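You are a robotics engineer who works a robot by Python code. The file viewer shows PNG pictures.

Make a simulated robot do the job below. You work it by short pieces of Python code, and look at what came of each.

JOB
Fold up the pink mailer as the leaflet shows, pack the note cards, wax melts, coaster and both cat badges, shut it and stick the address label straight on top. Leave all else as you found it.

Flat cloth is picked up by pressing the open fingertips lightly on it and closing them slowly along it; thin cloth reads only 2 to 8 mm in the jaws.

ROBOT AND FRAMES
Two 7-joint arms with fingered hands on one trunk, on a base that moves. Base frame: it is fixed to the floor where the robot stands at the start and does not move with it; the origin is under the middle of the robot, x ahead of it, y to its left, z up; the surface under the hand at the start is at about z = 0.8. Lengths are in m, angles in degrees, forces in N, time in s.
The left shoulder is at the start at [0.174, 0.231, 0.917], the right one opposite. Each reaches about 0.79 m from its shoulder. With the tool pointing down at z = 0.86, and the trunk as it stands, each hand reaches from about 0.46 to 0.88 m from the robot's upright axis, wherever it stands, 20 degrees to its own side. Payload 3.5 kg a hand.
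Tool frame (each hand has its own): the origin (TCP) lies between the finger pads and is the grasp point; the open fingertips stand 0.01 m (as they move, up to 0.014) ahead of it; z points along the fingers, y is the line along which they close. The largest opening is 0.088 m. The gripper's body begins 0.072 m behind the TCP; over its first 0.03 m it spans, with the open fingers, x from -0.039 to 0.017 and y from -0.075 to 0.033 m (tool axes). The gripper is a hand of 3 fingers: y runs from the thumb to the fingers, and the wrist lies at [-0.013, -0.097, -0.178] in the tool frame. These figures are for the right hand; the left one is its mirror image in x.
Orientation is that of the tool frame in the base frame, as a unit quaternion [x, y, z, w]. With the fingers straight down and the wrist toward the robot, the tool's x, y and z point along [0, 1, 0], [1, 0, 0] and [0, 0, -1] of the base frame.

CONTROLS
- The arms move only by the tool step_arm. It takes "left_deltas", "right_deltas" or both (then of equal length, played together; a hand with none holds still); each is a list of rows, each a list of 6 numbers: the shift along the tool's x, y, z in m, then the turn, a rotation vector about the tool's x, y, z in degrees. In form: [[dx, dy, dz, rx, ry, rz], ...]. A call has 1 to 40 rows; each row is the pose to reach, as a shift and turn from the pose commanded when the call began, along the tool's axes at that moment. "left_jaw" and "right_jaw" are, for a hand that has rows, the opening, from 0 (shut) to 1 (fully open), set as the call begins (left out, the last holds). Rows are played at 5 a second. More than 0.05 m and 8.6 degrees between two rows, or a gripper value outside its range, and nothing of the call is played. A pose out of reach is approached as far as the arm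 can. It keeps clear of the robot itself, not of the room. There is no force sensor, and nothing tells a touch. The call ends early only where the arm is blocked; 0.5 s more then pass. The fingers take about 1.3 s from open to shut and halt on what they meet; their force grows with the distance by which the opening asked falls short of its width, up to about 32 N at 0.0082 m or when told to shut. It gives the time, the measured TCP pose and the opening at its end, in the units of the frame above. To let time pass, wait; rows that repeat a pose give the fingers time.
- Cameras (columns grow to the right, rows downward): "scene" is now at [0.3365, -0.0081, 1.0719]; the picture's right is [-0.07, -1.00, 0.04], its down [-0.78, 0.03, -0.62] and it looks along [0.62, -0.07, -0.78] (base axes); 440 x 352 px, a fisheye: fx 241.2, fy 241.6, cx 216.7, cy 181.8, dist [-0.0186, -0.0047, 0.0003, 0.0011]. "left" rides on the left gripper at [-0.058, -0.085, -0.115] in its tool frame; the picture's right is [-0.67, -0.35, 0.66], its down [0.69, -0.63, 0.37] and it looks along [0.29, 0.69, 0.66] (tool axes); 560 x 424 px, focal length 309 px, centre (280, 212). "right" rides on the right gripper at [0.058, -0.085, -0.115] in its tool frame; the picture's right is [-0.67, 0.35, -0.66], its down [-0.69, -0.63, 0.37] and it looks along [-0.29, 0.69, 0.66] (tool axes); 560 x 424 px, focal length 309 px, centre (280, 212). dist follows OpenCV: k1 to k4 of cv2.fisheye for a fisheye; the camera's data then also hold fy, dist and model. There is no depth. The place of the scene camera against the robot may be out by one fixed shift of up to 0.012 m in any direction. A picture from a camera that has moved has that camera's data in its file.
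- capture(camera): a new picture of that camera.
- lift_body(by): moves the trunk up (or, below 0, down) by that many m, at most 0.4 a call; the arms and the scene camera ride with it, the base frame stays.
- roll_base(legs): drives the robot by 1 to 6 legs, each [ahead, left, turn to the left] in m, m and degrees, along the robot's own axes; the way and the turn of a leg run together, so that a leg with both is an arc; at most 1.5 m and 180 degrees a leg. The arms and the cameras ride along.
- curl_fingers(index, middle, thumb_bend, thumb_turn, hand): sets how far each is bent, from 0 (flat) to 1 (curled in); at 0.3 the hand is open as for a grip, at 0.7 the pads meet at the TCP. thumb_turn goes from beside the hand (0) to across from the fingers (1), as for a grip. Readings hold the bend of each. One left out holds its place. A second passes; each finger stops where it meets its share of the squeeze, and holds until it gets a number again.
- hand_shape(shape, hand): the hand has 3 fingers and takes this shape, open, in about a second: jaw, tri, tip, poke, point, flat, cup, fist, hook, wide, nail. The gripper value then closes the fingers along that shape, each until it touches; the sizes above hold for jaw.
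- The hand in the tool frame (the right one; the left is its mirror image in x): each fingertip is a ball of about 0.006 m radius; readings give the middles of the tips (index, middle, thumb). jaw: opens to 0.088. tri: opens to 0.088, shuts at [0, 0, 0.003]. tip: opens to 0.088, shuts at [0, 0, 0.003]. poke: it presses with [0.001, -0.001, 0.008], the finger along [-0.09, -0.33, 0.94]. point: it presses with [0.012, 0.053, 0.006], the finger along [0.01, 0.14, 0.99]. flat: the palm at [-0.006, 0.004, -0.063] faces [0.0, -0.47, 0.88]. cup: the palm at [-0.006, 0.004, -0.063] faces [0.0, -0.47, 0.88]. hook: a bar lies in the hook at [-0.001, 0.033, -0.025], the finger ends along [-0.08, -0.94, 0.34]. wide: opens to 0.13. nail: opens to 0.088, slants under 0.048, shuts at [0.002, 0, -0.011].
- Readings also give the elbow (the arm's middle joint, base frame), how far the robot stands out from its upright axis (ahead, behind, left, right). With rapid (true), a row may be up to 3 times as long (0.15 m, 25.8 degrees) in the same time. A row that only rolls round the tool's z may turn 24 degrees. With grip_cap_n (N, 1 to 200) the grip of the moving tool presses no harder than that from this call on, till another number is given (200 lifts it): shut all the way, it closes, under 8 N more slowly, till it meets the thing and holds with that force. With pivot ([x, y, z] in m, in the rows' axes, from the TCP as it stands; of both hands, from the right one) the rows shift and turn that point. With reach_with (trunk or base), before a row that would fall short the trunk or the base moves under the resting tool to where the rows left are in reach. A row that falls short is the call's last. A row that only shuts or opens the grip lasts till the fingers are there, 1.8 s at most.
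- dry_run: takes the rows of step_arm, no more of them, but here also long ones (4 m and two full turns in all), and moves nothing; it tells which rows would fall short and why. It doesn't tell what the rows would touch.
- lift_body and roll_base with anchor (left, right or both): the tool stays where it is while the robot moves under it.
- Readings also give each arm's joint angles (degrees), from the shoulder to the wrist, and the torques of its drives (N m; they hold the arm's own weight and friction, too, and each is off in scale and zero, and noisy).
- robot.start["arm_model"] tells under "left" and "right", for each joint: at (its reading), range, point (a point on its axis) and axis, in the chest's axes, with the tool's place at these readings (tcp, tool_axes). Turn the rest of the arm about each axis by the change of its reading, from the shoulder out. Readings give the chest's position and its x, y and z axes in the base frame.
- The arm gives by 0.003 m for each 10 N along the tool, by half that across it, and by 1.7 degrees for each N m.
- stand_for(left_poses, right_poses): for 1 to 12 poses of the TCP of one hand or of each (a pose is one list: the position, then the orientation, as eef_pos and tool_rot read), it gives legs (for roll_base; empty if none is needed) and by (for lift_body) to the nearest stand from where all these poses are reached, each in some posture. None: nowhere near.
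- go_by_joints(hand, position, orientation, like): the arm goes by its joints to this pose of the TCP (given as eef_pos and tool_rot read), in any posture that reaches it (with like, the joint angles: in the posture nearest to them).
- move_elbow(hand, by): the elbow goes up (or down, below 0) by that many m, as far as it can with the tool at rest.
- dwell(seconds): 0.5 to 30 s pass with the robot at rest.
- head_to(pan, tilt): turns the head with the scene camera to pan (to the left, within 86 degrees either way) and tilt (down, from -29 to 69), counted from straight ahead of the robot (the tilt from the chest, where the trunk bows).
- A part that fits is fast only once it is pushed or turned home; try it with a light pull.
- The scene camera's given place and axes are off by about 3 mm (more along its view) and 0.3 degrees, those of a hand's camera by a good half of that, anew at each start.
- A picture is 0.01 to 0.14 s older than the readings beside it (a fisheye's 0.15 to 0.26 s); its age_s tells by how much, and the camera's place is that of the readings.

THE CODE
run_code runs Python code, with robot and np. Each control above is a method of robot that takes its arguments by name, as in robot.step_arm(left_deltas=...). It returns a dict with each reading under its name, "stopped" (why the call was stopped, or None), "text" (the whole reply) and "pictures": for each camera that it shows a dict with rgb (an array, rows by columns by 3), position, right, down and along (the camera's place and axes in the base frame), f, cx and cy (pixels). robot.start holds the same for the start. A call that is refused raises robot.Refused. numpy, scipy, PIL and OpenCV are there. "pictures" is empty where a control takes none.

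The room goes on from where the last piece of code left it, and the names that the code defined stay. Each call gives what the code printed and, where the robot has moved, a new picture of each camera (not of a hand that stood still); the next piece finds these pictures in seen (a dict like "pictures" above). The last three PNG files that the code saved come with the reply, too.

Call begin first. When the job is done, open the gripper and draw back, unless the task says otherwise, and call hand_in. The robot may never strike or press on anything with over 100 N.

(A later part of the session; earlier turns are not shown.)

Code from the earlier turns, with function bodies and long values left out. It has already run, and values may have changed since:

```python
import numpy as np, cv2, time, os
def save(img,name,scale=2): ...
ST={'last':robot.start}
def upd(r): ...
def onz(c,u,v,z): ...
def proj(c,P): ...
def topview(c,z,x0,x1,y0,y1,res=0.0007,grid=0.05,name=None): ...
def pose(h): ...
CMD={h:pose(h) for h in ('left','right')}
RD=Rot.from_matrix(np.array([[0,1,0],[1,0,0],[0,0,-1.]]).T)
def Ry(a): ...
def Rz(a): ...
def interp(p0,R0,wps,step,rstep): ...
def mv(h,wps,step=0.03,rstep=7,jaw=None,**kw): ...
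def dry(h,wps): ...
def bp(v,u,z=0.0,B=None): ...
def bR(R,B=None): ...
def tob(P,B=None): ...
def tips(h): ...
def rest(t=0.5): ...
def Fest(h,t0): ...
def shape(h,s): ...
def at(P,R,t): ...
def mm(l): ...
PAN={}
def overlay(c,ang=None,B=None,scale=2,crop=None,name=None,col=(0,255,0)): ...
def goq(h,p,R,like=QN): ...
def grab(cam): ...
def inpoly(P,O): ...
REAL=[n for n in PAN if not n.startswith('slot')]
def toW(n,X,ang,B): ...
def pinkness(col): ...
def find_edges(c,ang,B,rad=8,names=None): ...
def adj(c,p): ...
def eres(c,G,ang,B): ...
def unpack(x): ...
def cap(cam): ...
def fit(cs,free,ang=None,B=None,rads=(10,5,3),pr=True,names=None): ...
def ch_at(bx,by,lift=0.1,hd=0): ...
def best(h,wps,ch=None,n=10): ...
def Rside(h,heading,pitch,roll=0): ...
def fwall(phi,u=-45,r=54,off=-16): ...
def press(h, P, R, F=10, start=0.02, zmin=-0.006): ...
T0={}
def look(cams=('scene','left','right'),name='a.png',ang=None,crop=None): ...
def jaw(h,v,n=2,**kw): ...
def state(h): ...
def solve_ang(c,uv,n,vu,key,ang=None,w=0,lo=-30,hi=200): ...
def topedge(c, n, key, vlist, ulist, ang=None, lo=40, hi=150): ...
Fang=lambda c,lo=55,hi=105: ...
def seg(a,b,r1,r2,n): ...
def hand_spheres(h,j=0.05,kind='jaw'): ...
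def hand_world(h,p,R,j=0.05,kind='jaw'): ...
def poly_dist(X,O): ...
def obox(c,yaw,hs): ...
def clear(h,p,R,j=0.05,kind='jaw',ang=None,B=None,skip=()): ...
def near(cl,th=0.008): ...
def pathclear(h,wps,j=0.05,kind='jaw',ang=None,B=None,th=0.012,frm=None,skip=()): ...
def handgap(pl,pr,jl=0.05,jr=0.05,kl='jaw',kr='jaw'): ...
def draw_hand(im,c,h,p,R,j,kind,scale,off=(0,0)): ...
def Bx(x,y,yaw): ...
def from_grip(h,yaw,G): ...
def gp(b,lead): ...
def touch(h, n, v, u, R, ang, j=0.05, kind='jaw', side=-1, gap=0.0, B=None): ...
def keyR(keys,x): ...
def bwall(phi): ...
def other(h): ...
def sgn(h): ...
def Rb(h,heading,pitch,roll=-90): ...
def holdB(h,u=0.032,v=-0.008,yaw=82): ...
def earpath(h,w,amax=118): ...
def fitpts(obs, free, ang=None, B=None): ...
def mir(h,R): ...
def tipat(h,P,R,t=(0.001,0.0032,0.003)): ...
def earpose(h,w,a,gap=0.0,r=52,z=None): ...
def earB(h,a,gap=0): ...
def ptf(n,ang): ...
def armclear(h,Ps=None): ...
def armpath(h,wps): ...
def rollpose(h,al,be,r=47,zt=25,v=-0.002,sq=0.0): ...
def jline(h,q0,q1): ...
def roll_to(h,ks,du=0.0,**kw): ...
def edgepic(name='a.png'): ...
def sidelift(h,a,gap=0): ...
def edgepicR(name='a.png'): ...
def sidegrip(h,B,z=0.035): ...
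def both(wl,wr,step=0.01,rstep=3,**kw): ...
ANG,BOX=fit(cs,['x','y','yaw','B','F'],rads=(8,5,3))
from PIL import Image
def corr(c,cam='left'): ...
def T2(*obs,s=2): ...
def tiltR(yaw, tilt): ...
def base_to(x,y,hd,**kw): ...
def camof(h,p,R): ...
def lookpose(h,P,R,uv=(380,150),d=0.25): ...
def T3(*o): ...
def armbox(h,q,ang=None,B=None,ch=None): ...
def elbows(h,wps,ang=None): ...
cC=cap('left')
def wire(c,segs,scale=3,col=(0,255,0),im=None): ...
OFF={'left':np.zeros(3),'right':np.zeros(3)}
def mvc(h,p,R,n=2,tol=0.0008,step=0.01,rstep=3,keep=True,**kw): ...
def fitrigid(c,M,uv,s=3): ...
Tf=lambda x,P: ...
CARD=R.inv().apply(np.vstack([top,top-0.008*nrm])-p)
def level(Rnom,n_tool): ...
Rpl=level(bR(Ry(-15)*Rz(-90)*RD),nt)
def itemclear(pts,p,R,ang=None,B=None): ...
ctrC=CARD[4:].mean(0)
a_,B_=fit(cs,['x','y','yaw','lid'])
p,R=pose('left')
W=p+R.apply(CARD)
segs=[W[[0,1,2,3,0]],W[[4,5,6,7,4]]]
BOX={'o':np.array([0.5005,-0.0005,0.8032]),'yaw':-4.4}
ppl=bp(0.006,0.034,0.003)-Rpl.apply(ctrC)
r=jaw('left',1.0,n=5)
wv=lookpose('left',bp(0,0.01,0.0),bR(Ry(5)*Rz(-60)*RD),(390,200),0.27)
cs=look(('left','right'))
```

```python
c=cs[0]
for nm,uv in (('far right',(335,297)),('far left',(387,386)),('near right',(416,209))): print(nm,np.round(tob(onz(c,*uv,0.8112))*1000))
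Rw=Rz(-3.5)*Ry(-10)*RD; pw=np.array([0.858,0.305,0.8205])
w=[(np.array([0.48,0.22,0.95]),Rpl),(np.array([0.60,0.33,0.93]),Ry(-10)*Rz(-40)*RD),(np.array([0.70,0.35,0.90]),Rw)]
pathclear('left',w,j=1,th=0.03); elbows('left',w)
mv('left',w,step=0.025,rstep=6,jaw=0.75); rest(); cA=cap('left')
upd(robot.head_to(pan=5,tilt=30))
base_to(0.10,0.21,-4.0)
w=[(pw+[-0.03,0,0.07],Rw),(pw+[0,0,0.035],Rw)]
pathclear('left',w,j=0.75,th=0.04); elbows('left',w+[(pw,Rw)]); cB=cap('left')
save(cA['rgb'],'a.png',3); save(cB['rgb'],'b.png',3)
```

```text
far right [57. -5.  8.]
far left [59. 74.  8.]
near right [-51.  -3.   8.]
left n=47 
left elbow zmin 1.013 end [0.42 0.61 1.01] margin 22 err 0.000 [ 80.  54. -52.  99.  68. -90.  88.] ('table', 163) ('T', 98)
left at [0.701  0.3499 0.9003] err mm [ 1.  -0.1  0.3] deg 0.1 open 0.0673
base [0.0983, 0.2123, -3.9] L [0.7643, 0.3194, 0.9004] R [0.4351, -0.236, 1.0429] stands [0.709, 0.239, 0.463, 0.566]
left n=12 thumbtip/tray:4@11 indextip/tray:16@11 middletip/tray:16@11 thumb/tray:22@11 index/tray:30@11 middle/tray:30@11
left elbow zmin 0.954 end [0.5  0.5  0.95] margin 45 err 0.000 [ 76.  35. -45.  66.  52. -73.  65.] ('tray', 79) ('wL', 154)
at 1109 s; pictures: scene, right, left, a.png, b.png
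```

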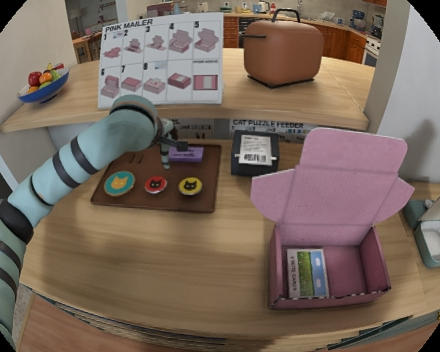

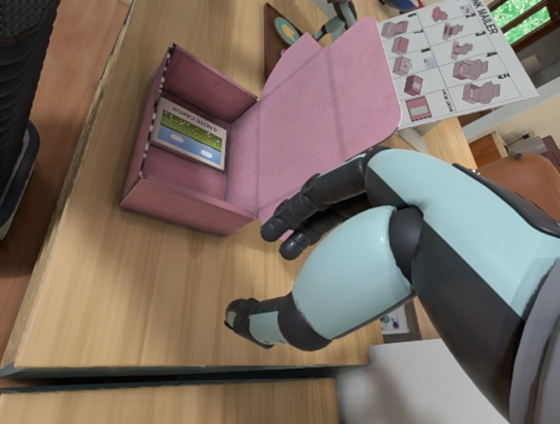

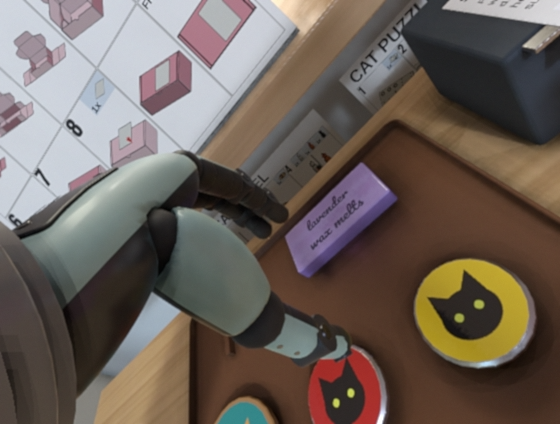

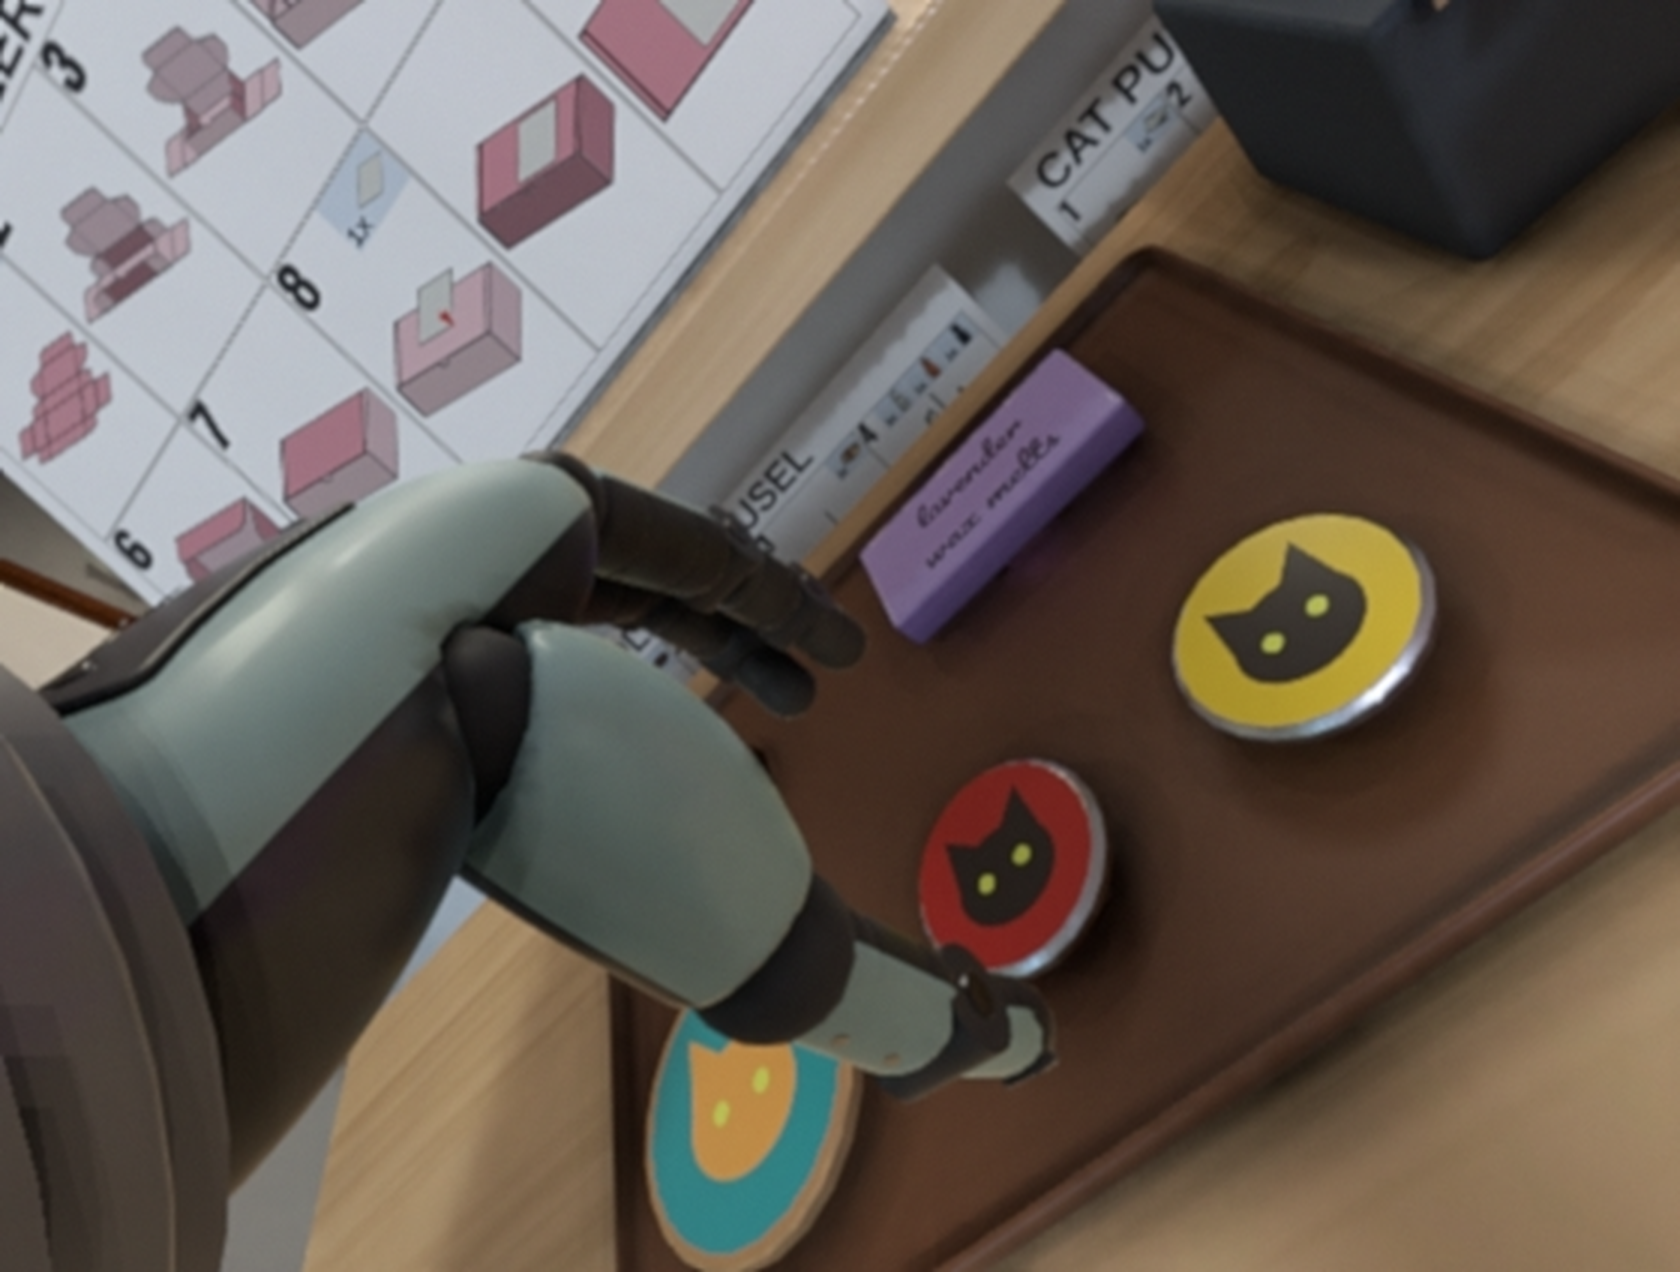

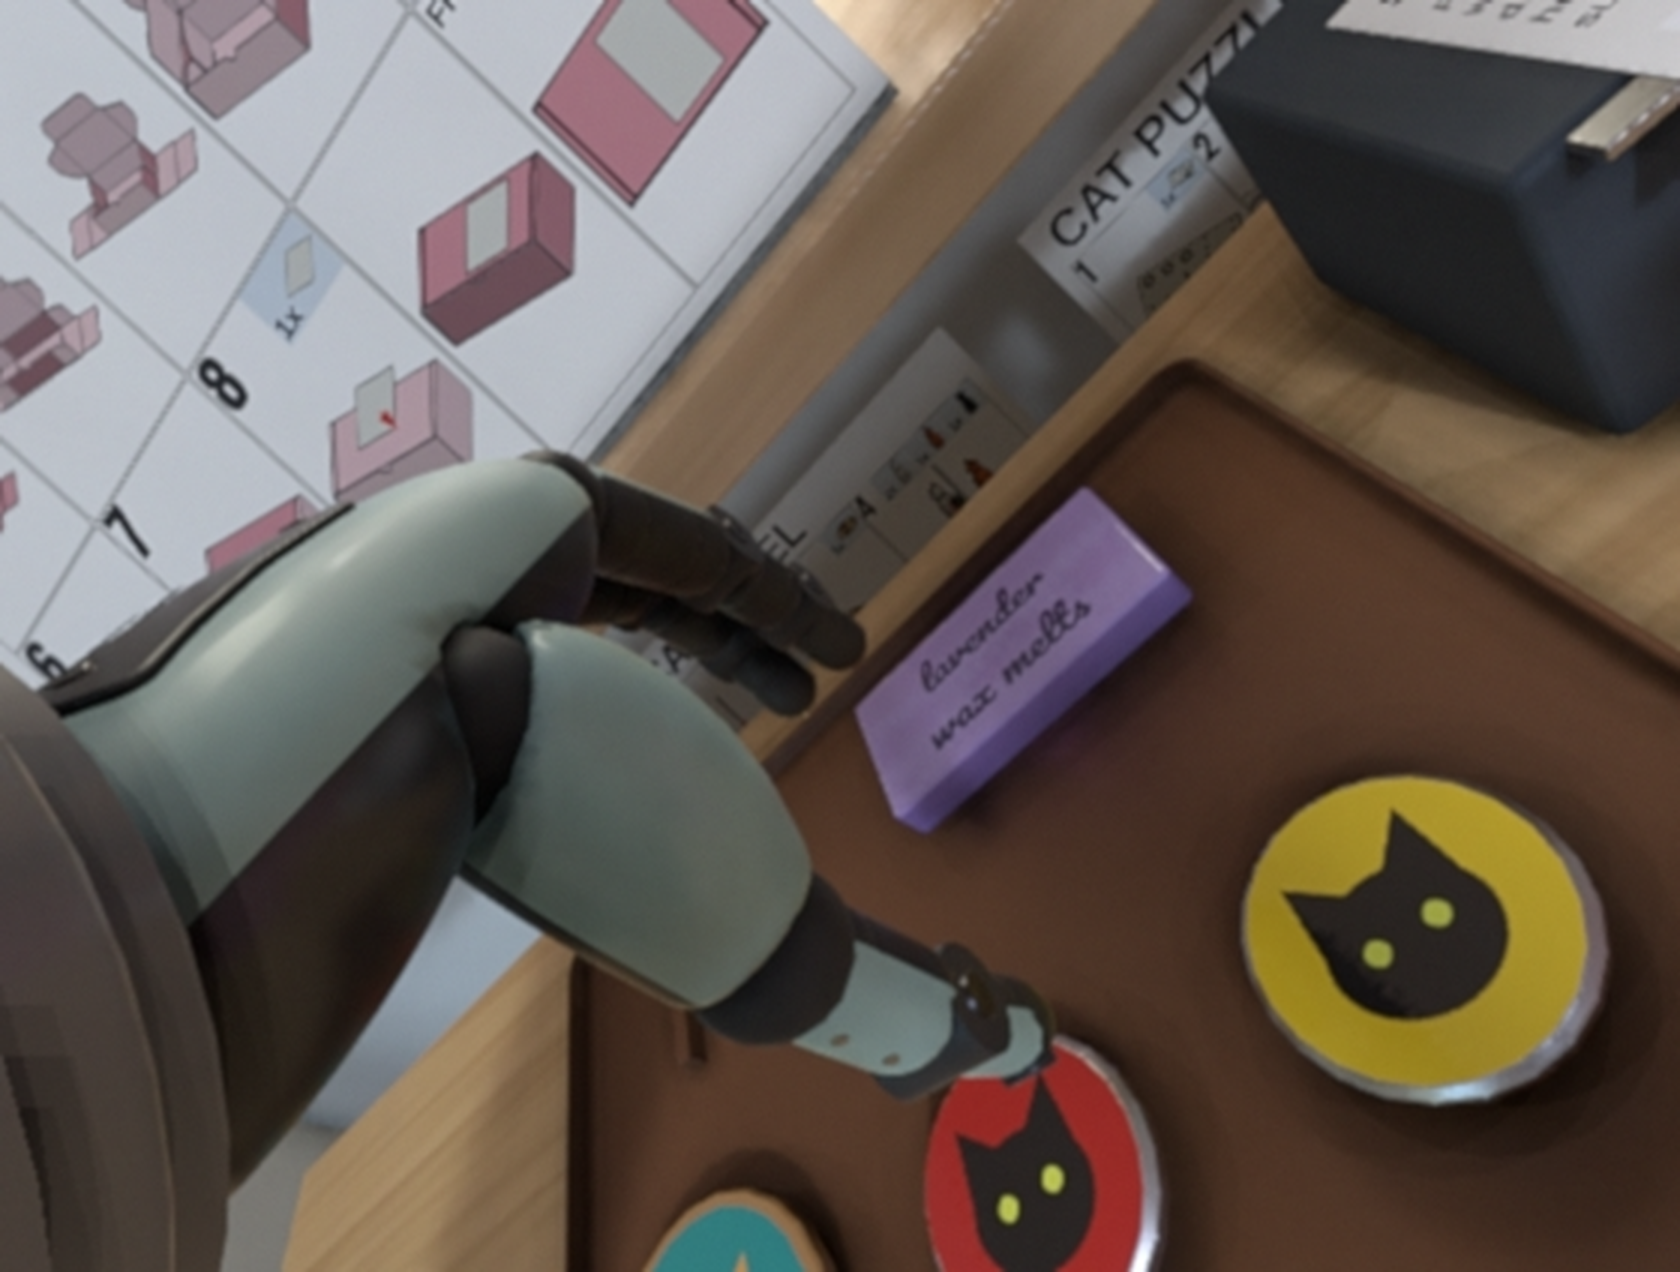

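```python
Wx={'BL':T3((cA,860,555),(cB,855,710),(cC,946,450)),'BR':T3((cA,1057,348),(cB,1086,486),(cC,998,243)),'FR':T3((cA,1123,399),(cB,1167,572),(cC,1092,198)),'FL':T3((cA,895,624),(cB,898,818),(cC,1043,424)),
'FRb':T3((cA,1145,425),(cB,1193,596),(cC,1112,212)),'FLb':T3((cA,919,644),(cB,926,834),(cC,1061,444)),
'yL':T3((cA,1272,643),(cB,1377,954),(cC,1353,128)),'yR':T3((cA,1317,605),(cB,1437,912),(cC,1360,96)),'rL':T3((cA,986,884),(cB,1008,1209),(cC,1309,391)),'rR':T3((cA,1021,854),(cB,1052,1179),(cC,1316,354))}
for k,v in Wx.items(): print(k,v)
im=np.vstack([topview(c,0.819,0.69,0.79,0.23,0.42,res=0.0002,grid=0.01) for c in (cA,cC)]); Image.fromarray(im).save('a.png')
```

```text
BL (array([0.8872, 0.3548, 0.8248]), [[0.6, 0.6], [0.4, 0.6], [-1.2, -0.4]])
BR (array([0.8814, 0.2547, 0.825 ]), [[0.5, 0.3], [-0.2, 0.2], [-0.4, -0.2]])
FR (array([0.8325, 0.2585, 0.8244]), [[0.8, 1.2], [0.5, 0.3], [-1.4, -0.5]])
FL (array([0.8379, 0.3577, 0.8243]), [[1.6, 1.9], [0.5, 0.8], [-2.9, -0.9]])
FRb (array([0.8307, 0.2587, 0.8135]), [[0.7, 0.4], [0.3, 0.7], [-1.0, -0.2]])
FLb (array([0.8395, 0.3587, 0.8107]), [[1.4, 1.4], [0.2, 0.6], [-2.1, -0.6]])
yL (array([0.7349, 0.2859, 0.8181]), [[1.2, 1.0], [-0.3, 0.1], [-1.1, -0.1]])
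yR (array([0.7342, 0.2734, 0.8176]), [[1.4, 1.2], [-0.1, 0.3], [-1.5, -0.1]])
rL (array([0.7405, 0.3763, 0.8185]), [[1.0, 1.1], [-0.1, 0.4], [-1.6, -0.2]])
rR (array([0.7399, 0.3642, 0.8181]), [[1.1, 1.4], [-0.1, 0.2], [-1.7, -0.3]])
at 1109 s; pictures: a.png
```

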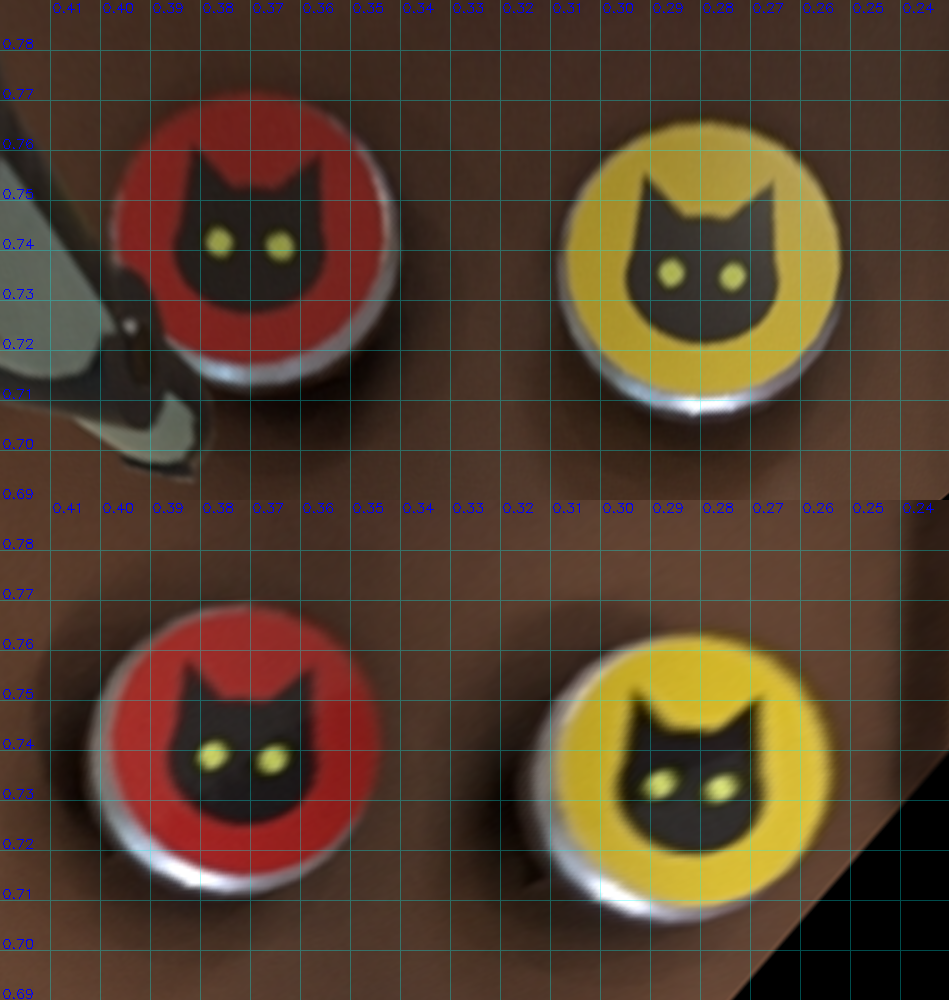

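```python
Rw=Rz(-3.3)*Ry(-3)*RD; tipc=np.array([0.001,0,0.003]); pw=np.array([0.8598,0.3064,0.8190])-Rw.apply(tipc)
w=[(pw+[-0.03,0,0.07],Rw),(pw+[0,0,0.035],Rw)]
pathclear('left',w+[(pw,Rw)],j=0.75,th=0.03,skip=('tray','table')); elbows('left',w+[(pw,Rw)])
mv('left',w,step=0.02,rstep=4,jaw=0.78); OFF['left']=np.zeros(3)
mvc('left',pw+[0,0,0.016],Rw,n=1); T0['left']=ST['last']['left_joint torques']
mvc('left',pw,Rw,n=1,step=0.005); print(Fest('left',T0['left']),tips('left'))
cA=cap('left'); Image.fromarray(wire(cA,[[Wx[k][0] for k in ('BL','BR','FR','FL','BL')]],2)).save('a.png')
r=jaw('left',0.42,n=8,grip_cap_n=9); print(r['left_opening'],r['left_fingertips'])
mv('left',(CMD['left'][0]+[-0.002,0,0.03],Rw),step=0.006); r=rest(); print(r['left_opening']); cB=cap('left'); save(cB['rgb'],'b.png',2)
```

```text
left n=16 
left elbow zmin 0.971 end [0.51 0.48 0.97] margin 45 err 0.000 [ 81.  32. -45.  57.  61. -76.  60.] ('tray', 93) ('wL', 154)
left at [0.859  0.3048 0.8587] err mm [-0.6 -0.6  1.7] deg 0.3 open 0.0697
left at [0.859  0.3065 0.84  ] err [-0.6  1.1  2. ] off [ 0.1 -0.1 -1.5] deg 0.3
left at [0.8596 0.3056 0.823 ] err [0.  0.2 1. ] off [-0.4 -0.9 -1. ] deg 0.3
[ 1.9  0.1 -0.4] [[0.8991 0.2989 0.8215]
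 [0.9003 0.3123 0.8224]
 [0.8188 0.308  0.8173]]
0.0443 [[-0.0043, 0.0277, 0.0035], [0.009, 0.0274, 0.0028], [-0.0004, -0.0317, 0.0036]]
left at [0.8592 0.3059 0.8513] err mm [2.  1.4 0.4] deg 0.3 open 0.0436
0.0436
at 1121 s; pictures: scene, left, a.png, b.png
```

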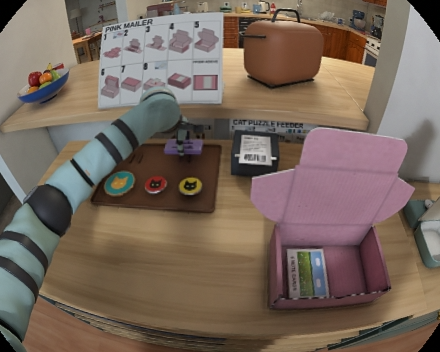

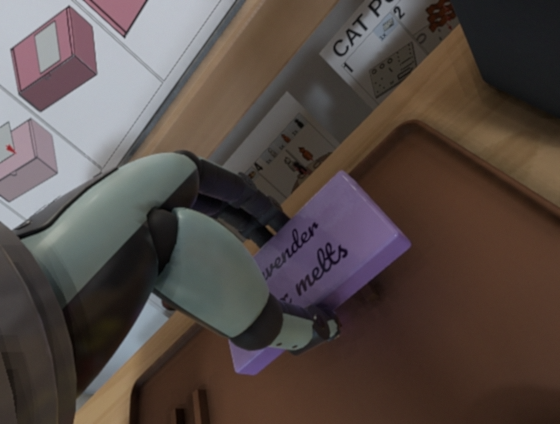

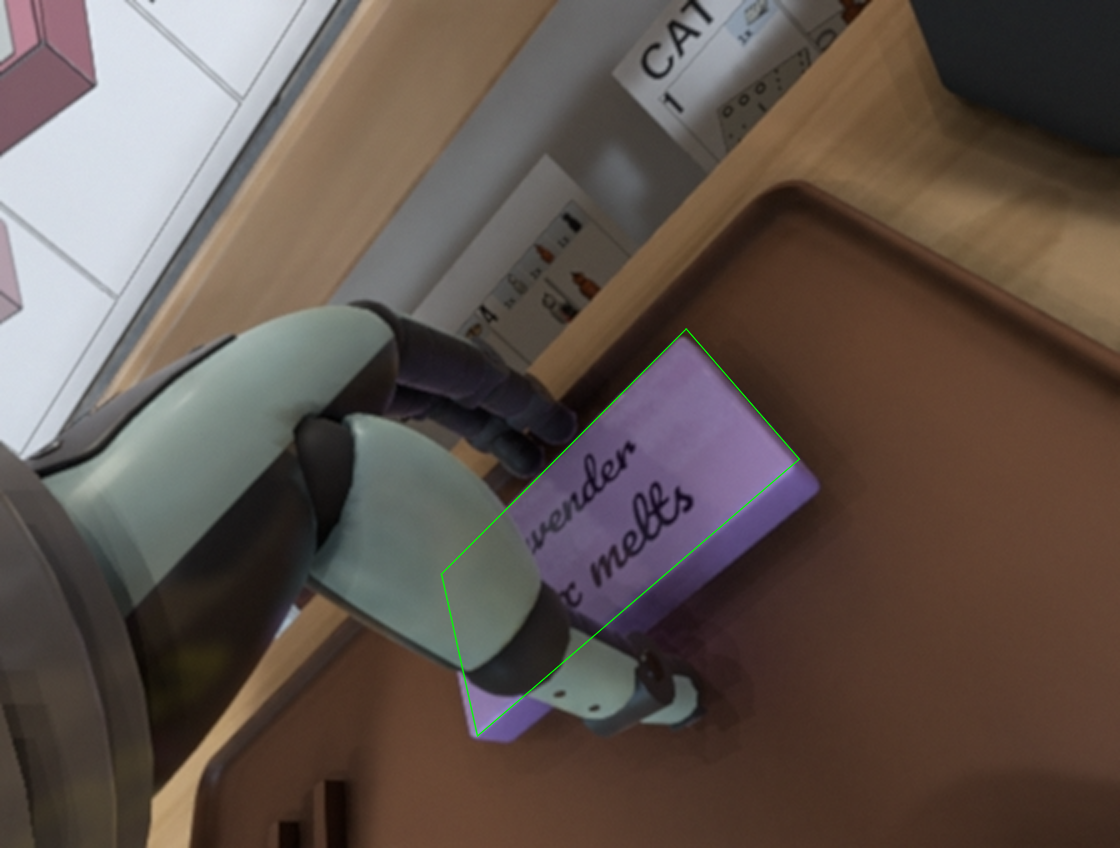

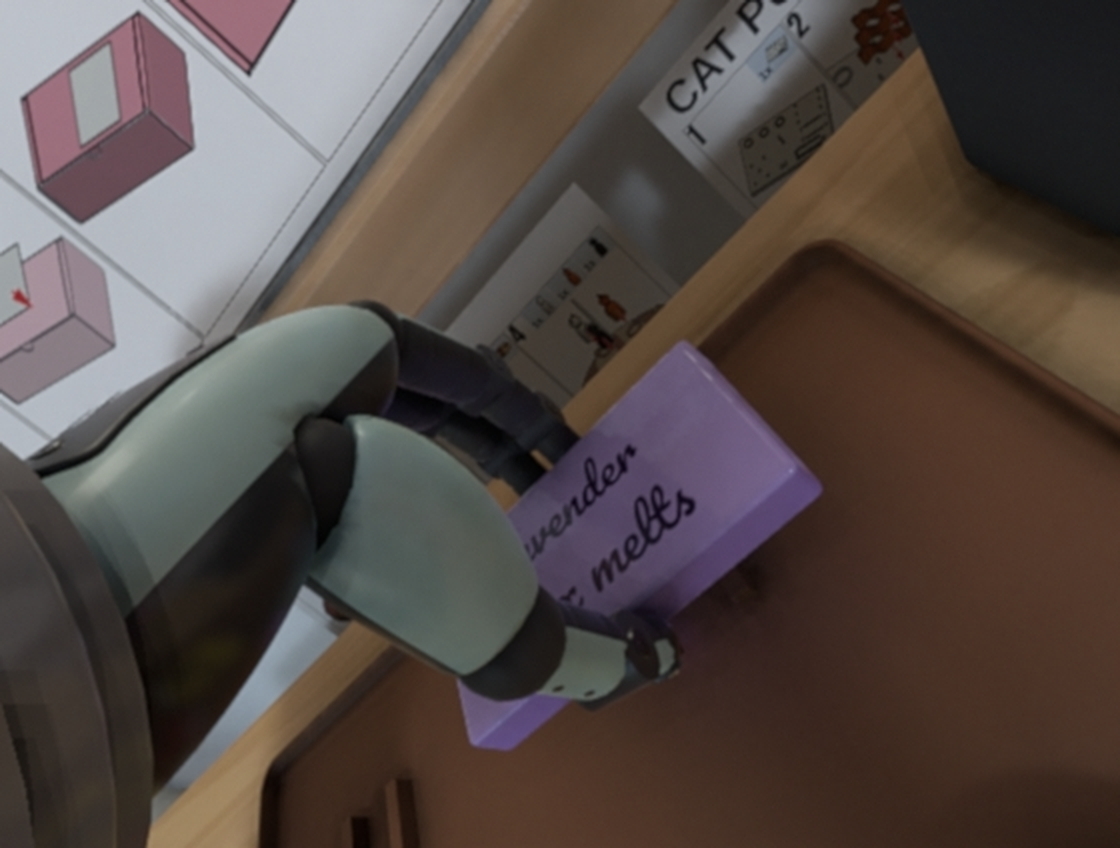

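```python
topW=np.array([Wx[k][0] for k in ('BL','BR','FR','FL')]); WAX=Rw.inv().apply(np.vstack([topW,topW-[0,0,0.0125]])-np.array([0.8596,0.3056,0.823]))+[0,-0.001,0]
Rpw=Rz(BOX['yaw']-90+3.3)*Rw; ppw=bp(0.006,-0.046,0.001)-Rpw.apply(WAX[4:].mean(0))
print(ppw,itemclear(WAX,ppw,Rpw),near(clear('left',ppw,Rpw,0.62),0.02))
mv('left',[(np.array([0.83,0.31,0.885]),Rw),(np.array([0.74,0.33,0.90]),Rw)],step=0.015)
base_to(0.04,0.21,-4.0)
hov=ppw+[-0.008,0,0.105]
w=[(np.array([0.60,0.33,0.92]),Rz(-45)*Rw),(np.array([0.49,0.20,0.935]),Rpw),(hov,Rpw)]
pathclear('left',w,j=0.55,th=0.03); elbows('left',w+[(ppw,Rpw)]); print(dry('left',w+[(ppw,Rpw)]))
def itempath(pts,h,wps,ang=None):
    ang=ANG if ang is None else ang; best_=(9,)
    E=np.vstack([np.linspace(pts[i],pts[j],5) for i in range(len(pts)) for j in range(i)])
    for i,(p,R) in enumerate(interp(*CMD[h],wps,0.01,4)):
        Cb=(p+R.apply(E)-BOX['o'])@Rz(BOX['yaw']).as_matrix()
        for n in REAL:
            Rn,t=ptf(n,ang); d=poly_dist((Cb-t)@Rn,PAN[n][3]).min()
            if d<best_[0]: best_=(round(d,4),n,i)
    print('item',best_)
itempath(WAX,'left',w)
```

```text
[ 0.5021 -0.0477  0.8151] v -44..56 u -71..-21 z 1..14 middle/IR:2 index/IR:2 thumbtip/base:2 indextip/base:5 middletip/base:5 thumbtip/table:5 middle/eBR:6 indextip/table:7 middletip/table:7 index/eFR:7 middle/SR:8 index/SR:8 index/eBR:8 middletip/IR:11 indextip/IR:11 wrist/lid:12 middle/sR:12 index/sR:12 middletip/eBR:15 indextip/eBR:15 indextip/eFR:15 middletip/SR:17 indextip/SR:17 wrist/T:17 index/base:17 middle/base:17 middle/eFR:18 thumb/base:20
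left at [0.7392 0.3312 0.9021] err mm [-0.8  1.2  2.1] deg 0.4 open 0.0436
base [0.0487, 0.2033, -4.0] L [0.6822, 0.3289, 0.9024] R [0.3772, -0.2366, 1.0435] stands [0.683, 0.263, 0.473, 0.566]
left n=55 wrist/T:28@54
left elbow zmin 0.961 end [0.44 0.33 0.96] margin 28 err 0.000 [ 87.   5. -58.  68.  96. -70.   0.] ('table', 111) ('lid', 12)
every row is in reach
left fingertips at the last pose, as now bent (base frame): [[0.494, -0.073, 0.813], [0.508, -0.074, 0.813], [0.504, -0.016, 0.811]]
item (np.float64(0.0264), 'lid', 54)
at 1126 s; pictures: scene, right, left
```

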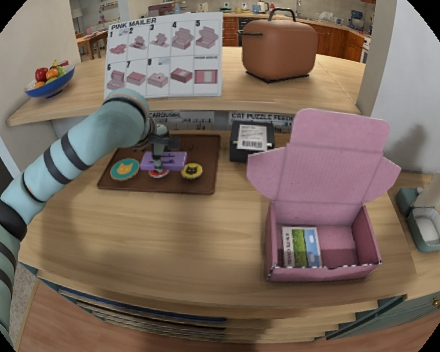

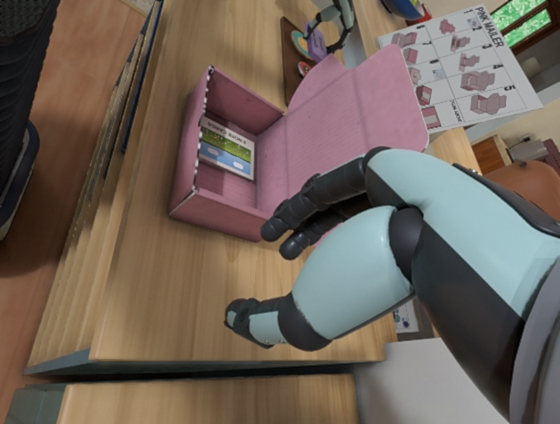

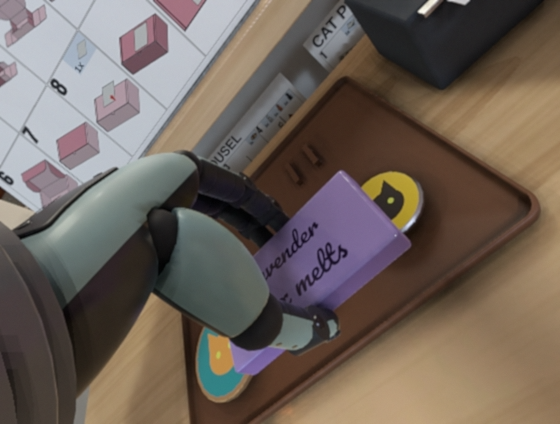

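```python
Rpw=Ry(-3)*Rz(BOX['yaw']-90+3.3+3)*Rw; ppw=bp(0.006,-0.0445,0.002)-Rpw.apply(WAX[4:].mean(0))
print(ppw,itemclear(WAX,ppw,Rpw),near(clear('left',ppw,Rpw,0.62),0.03))
hov=ppw+[-0.008,0,0.105]
w=[(np.array([0.60,0.33,0.92]),Rz(-45)*Rw),(np.array([0.49,0.20,0.935]),Rpw),(hov,Rpw)]
mv('left',w,step=0.016,rstep=4); r=rest(); print(r['left_opening'],r['left_elbow'])
cs=look(('left','right')); a_,B_=fit(cs,['x','y','yaw'])
```

```text
[ 0.5016 -0.0462  0.8161] v -45..57 u -72..-17 z -1..17 index/IR:3 thumbtip/base:3 middle/IR:4 indextip/base:5 thumbtip/table:6 middletip/base:6 middle/eBR:8 indextip/table:8 index/eFR:8 middletip/table:9 index/SR:9 index/eBR:9 middle/SR:10 indextip/IR:12 index/sR:13 middletip/IR:13 middle/sR:13 indextip/eBR:16 middletip/eBR:17 indextip/eFR:17 indextip/SR:18 index/base:18 middletip/SR:19 middle/base:19 middle/eFR:19 index/table:21 thumb/base:21 middle/table:21 thumb/table:24 middletip/eFR:24 wrist/lid:27 palm/sR:29 palm/IR:29
left at [ 0.4941 -0.0454  0.9202] err mm [ 0.5  0.8 -0.9] deg 0.5 open 0.0438
0.0438 [0.4485, 0.3303, 1.0014]
fit [0.5047 0.0042 0.8032] yaw -3.7 {} res [1.05, 0.63] {'F': 14, 'eFR': 1, 'SR': 2, 'sR': 4, 'T': 19, 'eFL': 9, 'SL': 29, 'sL': 20, 'IL': 19, 'wR': 1}
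at 1134 s; pictures: scene, left, a.png
```

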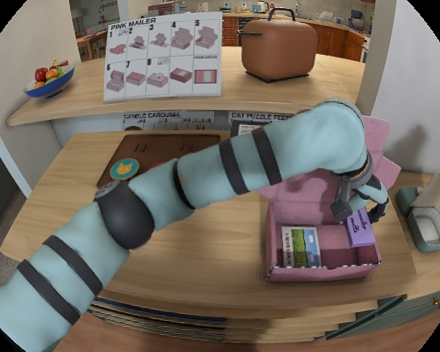

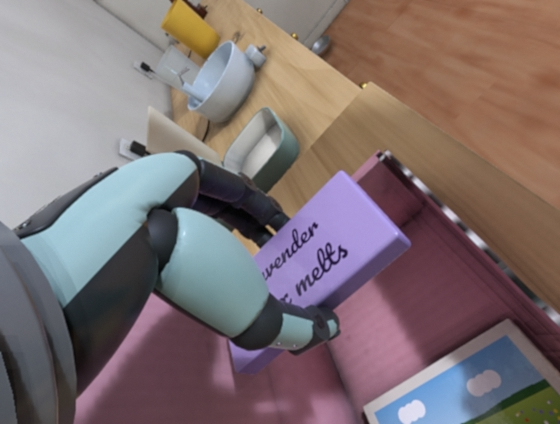

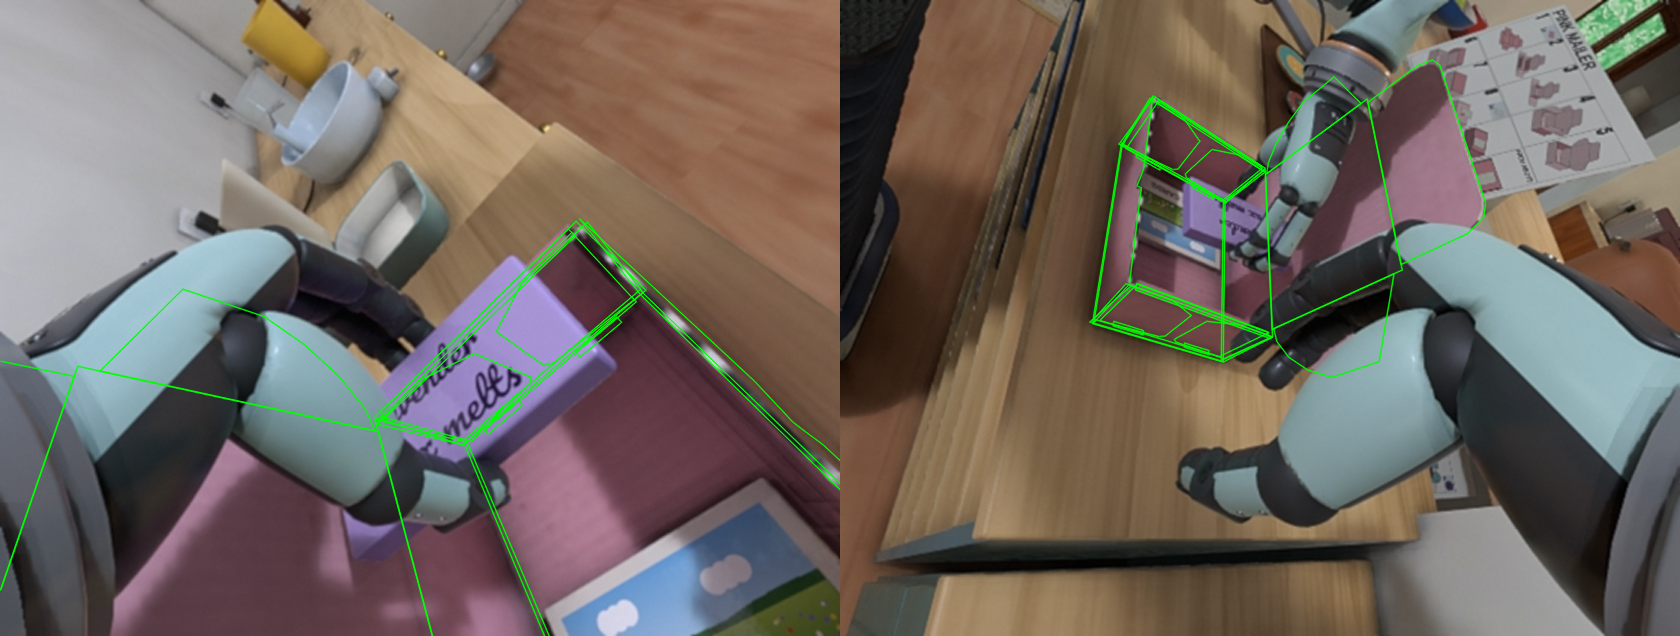

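```python
def setdown(h,p,R,open_to,steps=(0.006,0.003,0.0,-0.002),thr=2.2,up=0.11,back=(-0.006,0,0)):
    OFF[h]=np.zeros(3)
    mv(h,[(p+[-0.002,0,0.07],R)],step=0.01,quiet=True)
    mvc(h,p+[0,0,0.012],R,n=1,step=0.008); T0[h]=ST['last'][h+'_joint torques']
    for dz in steps:
        mv(h,(p+OFF[h]+[0,0,dz],R),step=0.003,quiet=True); r=rest(); f=Fest(h,T0[h]); print(dz,'F',f,np.round([tob(t)*1000 for t in tips(h)],1).tolist(),r[h+'_opening'])
        if f[2]>thr: break
    mv(h,(CMD[h][0]+[0,0,0.0008],R),quiet=True)
    r=jaw(h,open_to,n=5); print(r[h+'_opening'],np.round([tob(t)*1000 for t in tips(h)],1).tolist())
    mv(h,[(CMD[h][0]+[0,0,0.03],R),(CMD[h][0]+[0,0,up]+back,R)],step=0.01); rest()
setdown('left',ppw,Rpw,0.63); cs=look(('left','right'))
```

```text
left at [ 0.5034 -0.0444  0.8284] err [1.8 1.8 0.3] off [ 0.6 -0.2  1.1] deg 0.5
0.006 F [ 0.6 -1.2 -0.2] [[2.2, -72.4, 17.5], [16.0, -71.0, 18.1], [4.5, -13.3, 15.7]] 0.0439
0.003 F [ 0.8 -0.8  0.1] [[2.1, -73.2, 14.7], [15.9, -71.7, 15.3], [4.3, -14.0, 12.9]] 0.0439
0.0 F [ 1.  -1.1 -0.4] [[3.0, -72.9, 11.7], [16.9, -71.4, 12.3], [5.7, -14.1, 9.3]] 0.0442
-0.002 F [ 0.5 -0.4  0.3] [[2.0, -73.1, 9.9], [15.8, -71.6, 10.5], [4.6, -14.2, 7.5]] 0.0442
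0.056 [[0.7, -78.1, 11.5], [15.8, -77.5, 10.2], [3.5, -8.8, 8.1]]
left at [ 0.4975 -0.0469  0.9248] err mm [ 1.3 -0.5 -1.2] deg 0.5 open 0.0552
at 1150 s; pictures: scene, left, a.png
```

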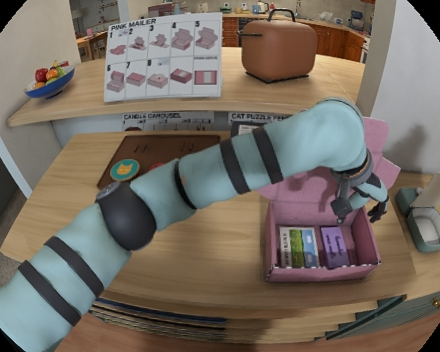

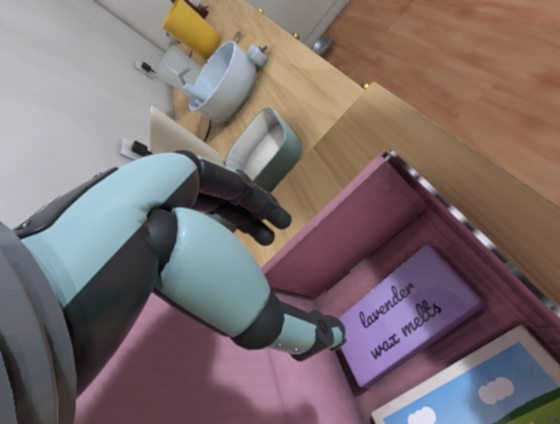

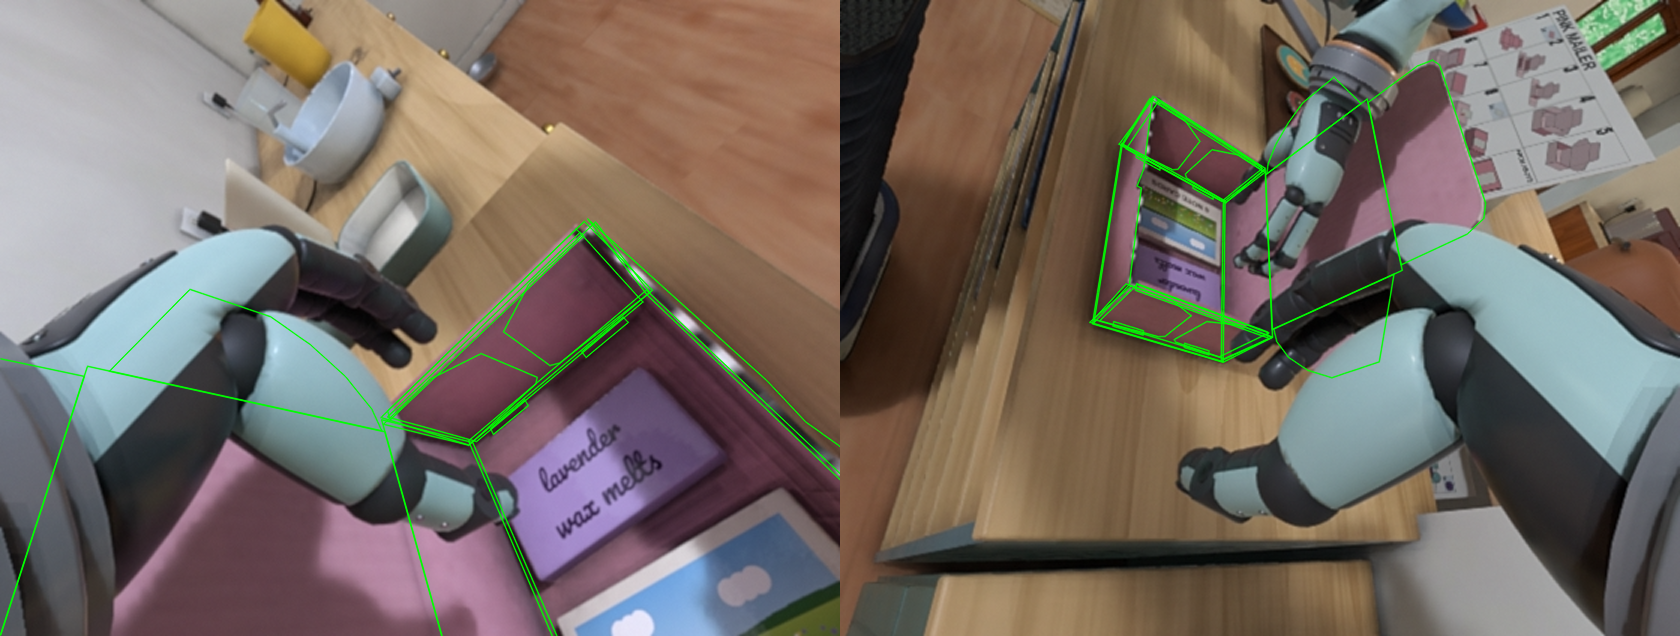

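```python
Rk=Rz(-50)*RD; pk=np.array([0.7485,0.4755,0.8140])-Rk.apply([0.001,0,0.0025])
w=[(np.array([0.49,0.20,0.95]),Rpw),(np.array([0.62,0.36,0.92]),Rk),(pk+[-0.01,0,0.06],Rk)]
pathclear('left',w,j=0.63,th=0.03); elbows('left',w+[(pk,Rk)])
mv('left',w,step=0.025,rstep=6); shape('left','wide'); r=jaw('left',0.79,n=4); print(r['left_opening'],r['left_fingertips'],r['left_elbow'])
OFF['left']=np.zeros(3); mvc('left',pk+[0,0,0.018],Rk,n=1)
circ=lambda c,r,z: np.array([[c[0]+r*np.cos(t),c[1]+r*np.sin(t),z] for t in np.linspace(0,2*np.pi,25)])
def tipsdraw(im,c,h,s=3):
    for t in tips(h):
        u,v=(proj(c,t)+.5)*s; cv2.circle(im,(int(u),int(v)),int(0.006/np.linalg.norm(t-c['position'])*c['f']*s),(255,255,0),1)
    return im
cA=cap('left'); Image.fromarray(tipsdraw(wire(cA,[circ((0.7485,0.4755),0.0437,0.8175),circ((0.7485,0.4755),0.0437,0.813)]),cA,'left')).save('a.png'); print(tips('left'))
```

```text
left n=64 
left elbow zmin 0.956 end [0.41 0.58 0.96] margin 27 err 0.000 [ 66.  48. -21.  55. 103. -87. -17.] ('tray', 103) ('T', 42)
left at [0.7369 0.4765 0.8738] err mm [-0.8  1.6 -2.7] deg 0.3 open 0.0553
left wide [0.13, 0.15, 0.0, 1.0] [[-0.0048, 0.0695, -0.0114], [0.009, 0.0711, -0.0112], [0.0002, -0.071, -0.0122]]
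0.1029 [[-0.005, 0.0571, -0.0026], [0.0092, 0.057, -0.001], [-0.0002, -0.0575, -0.0034]] [0.4072, 0.6077, 0.9871]
left at [0.7492 0.4753 0.8338] err [ 1.5  0.4 -0.7] off [0.1 1.4 2.4] deg 0.3
[[0.7821 0.4283 0.8365]
 [0.7929 0.4375 0.8348]
 [0.7121 0.5192 0.8372]]
at 1164 s; pictures: scene, left, a.png
```

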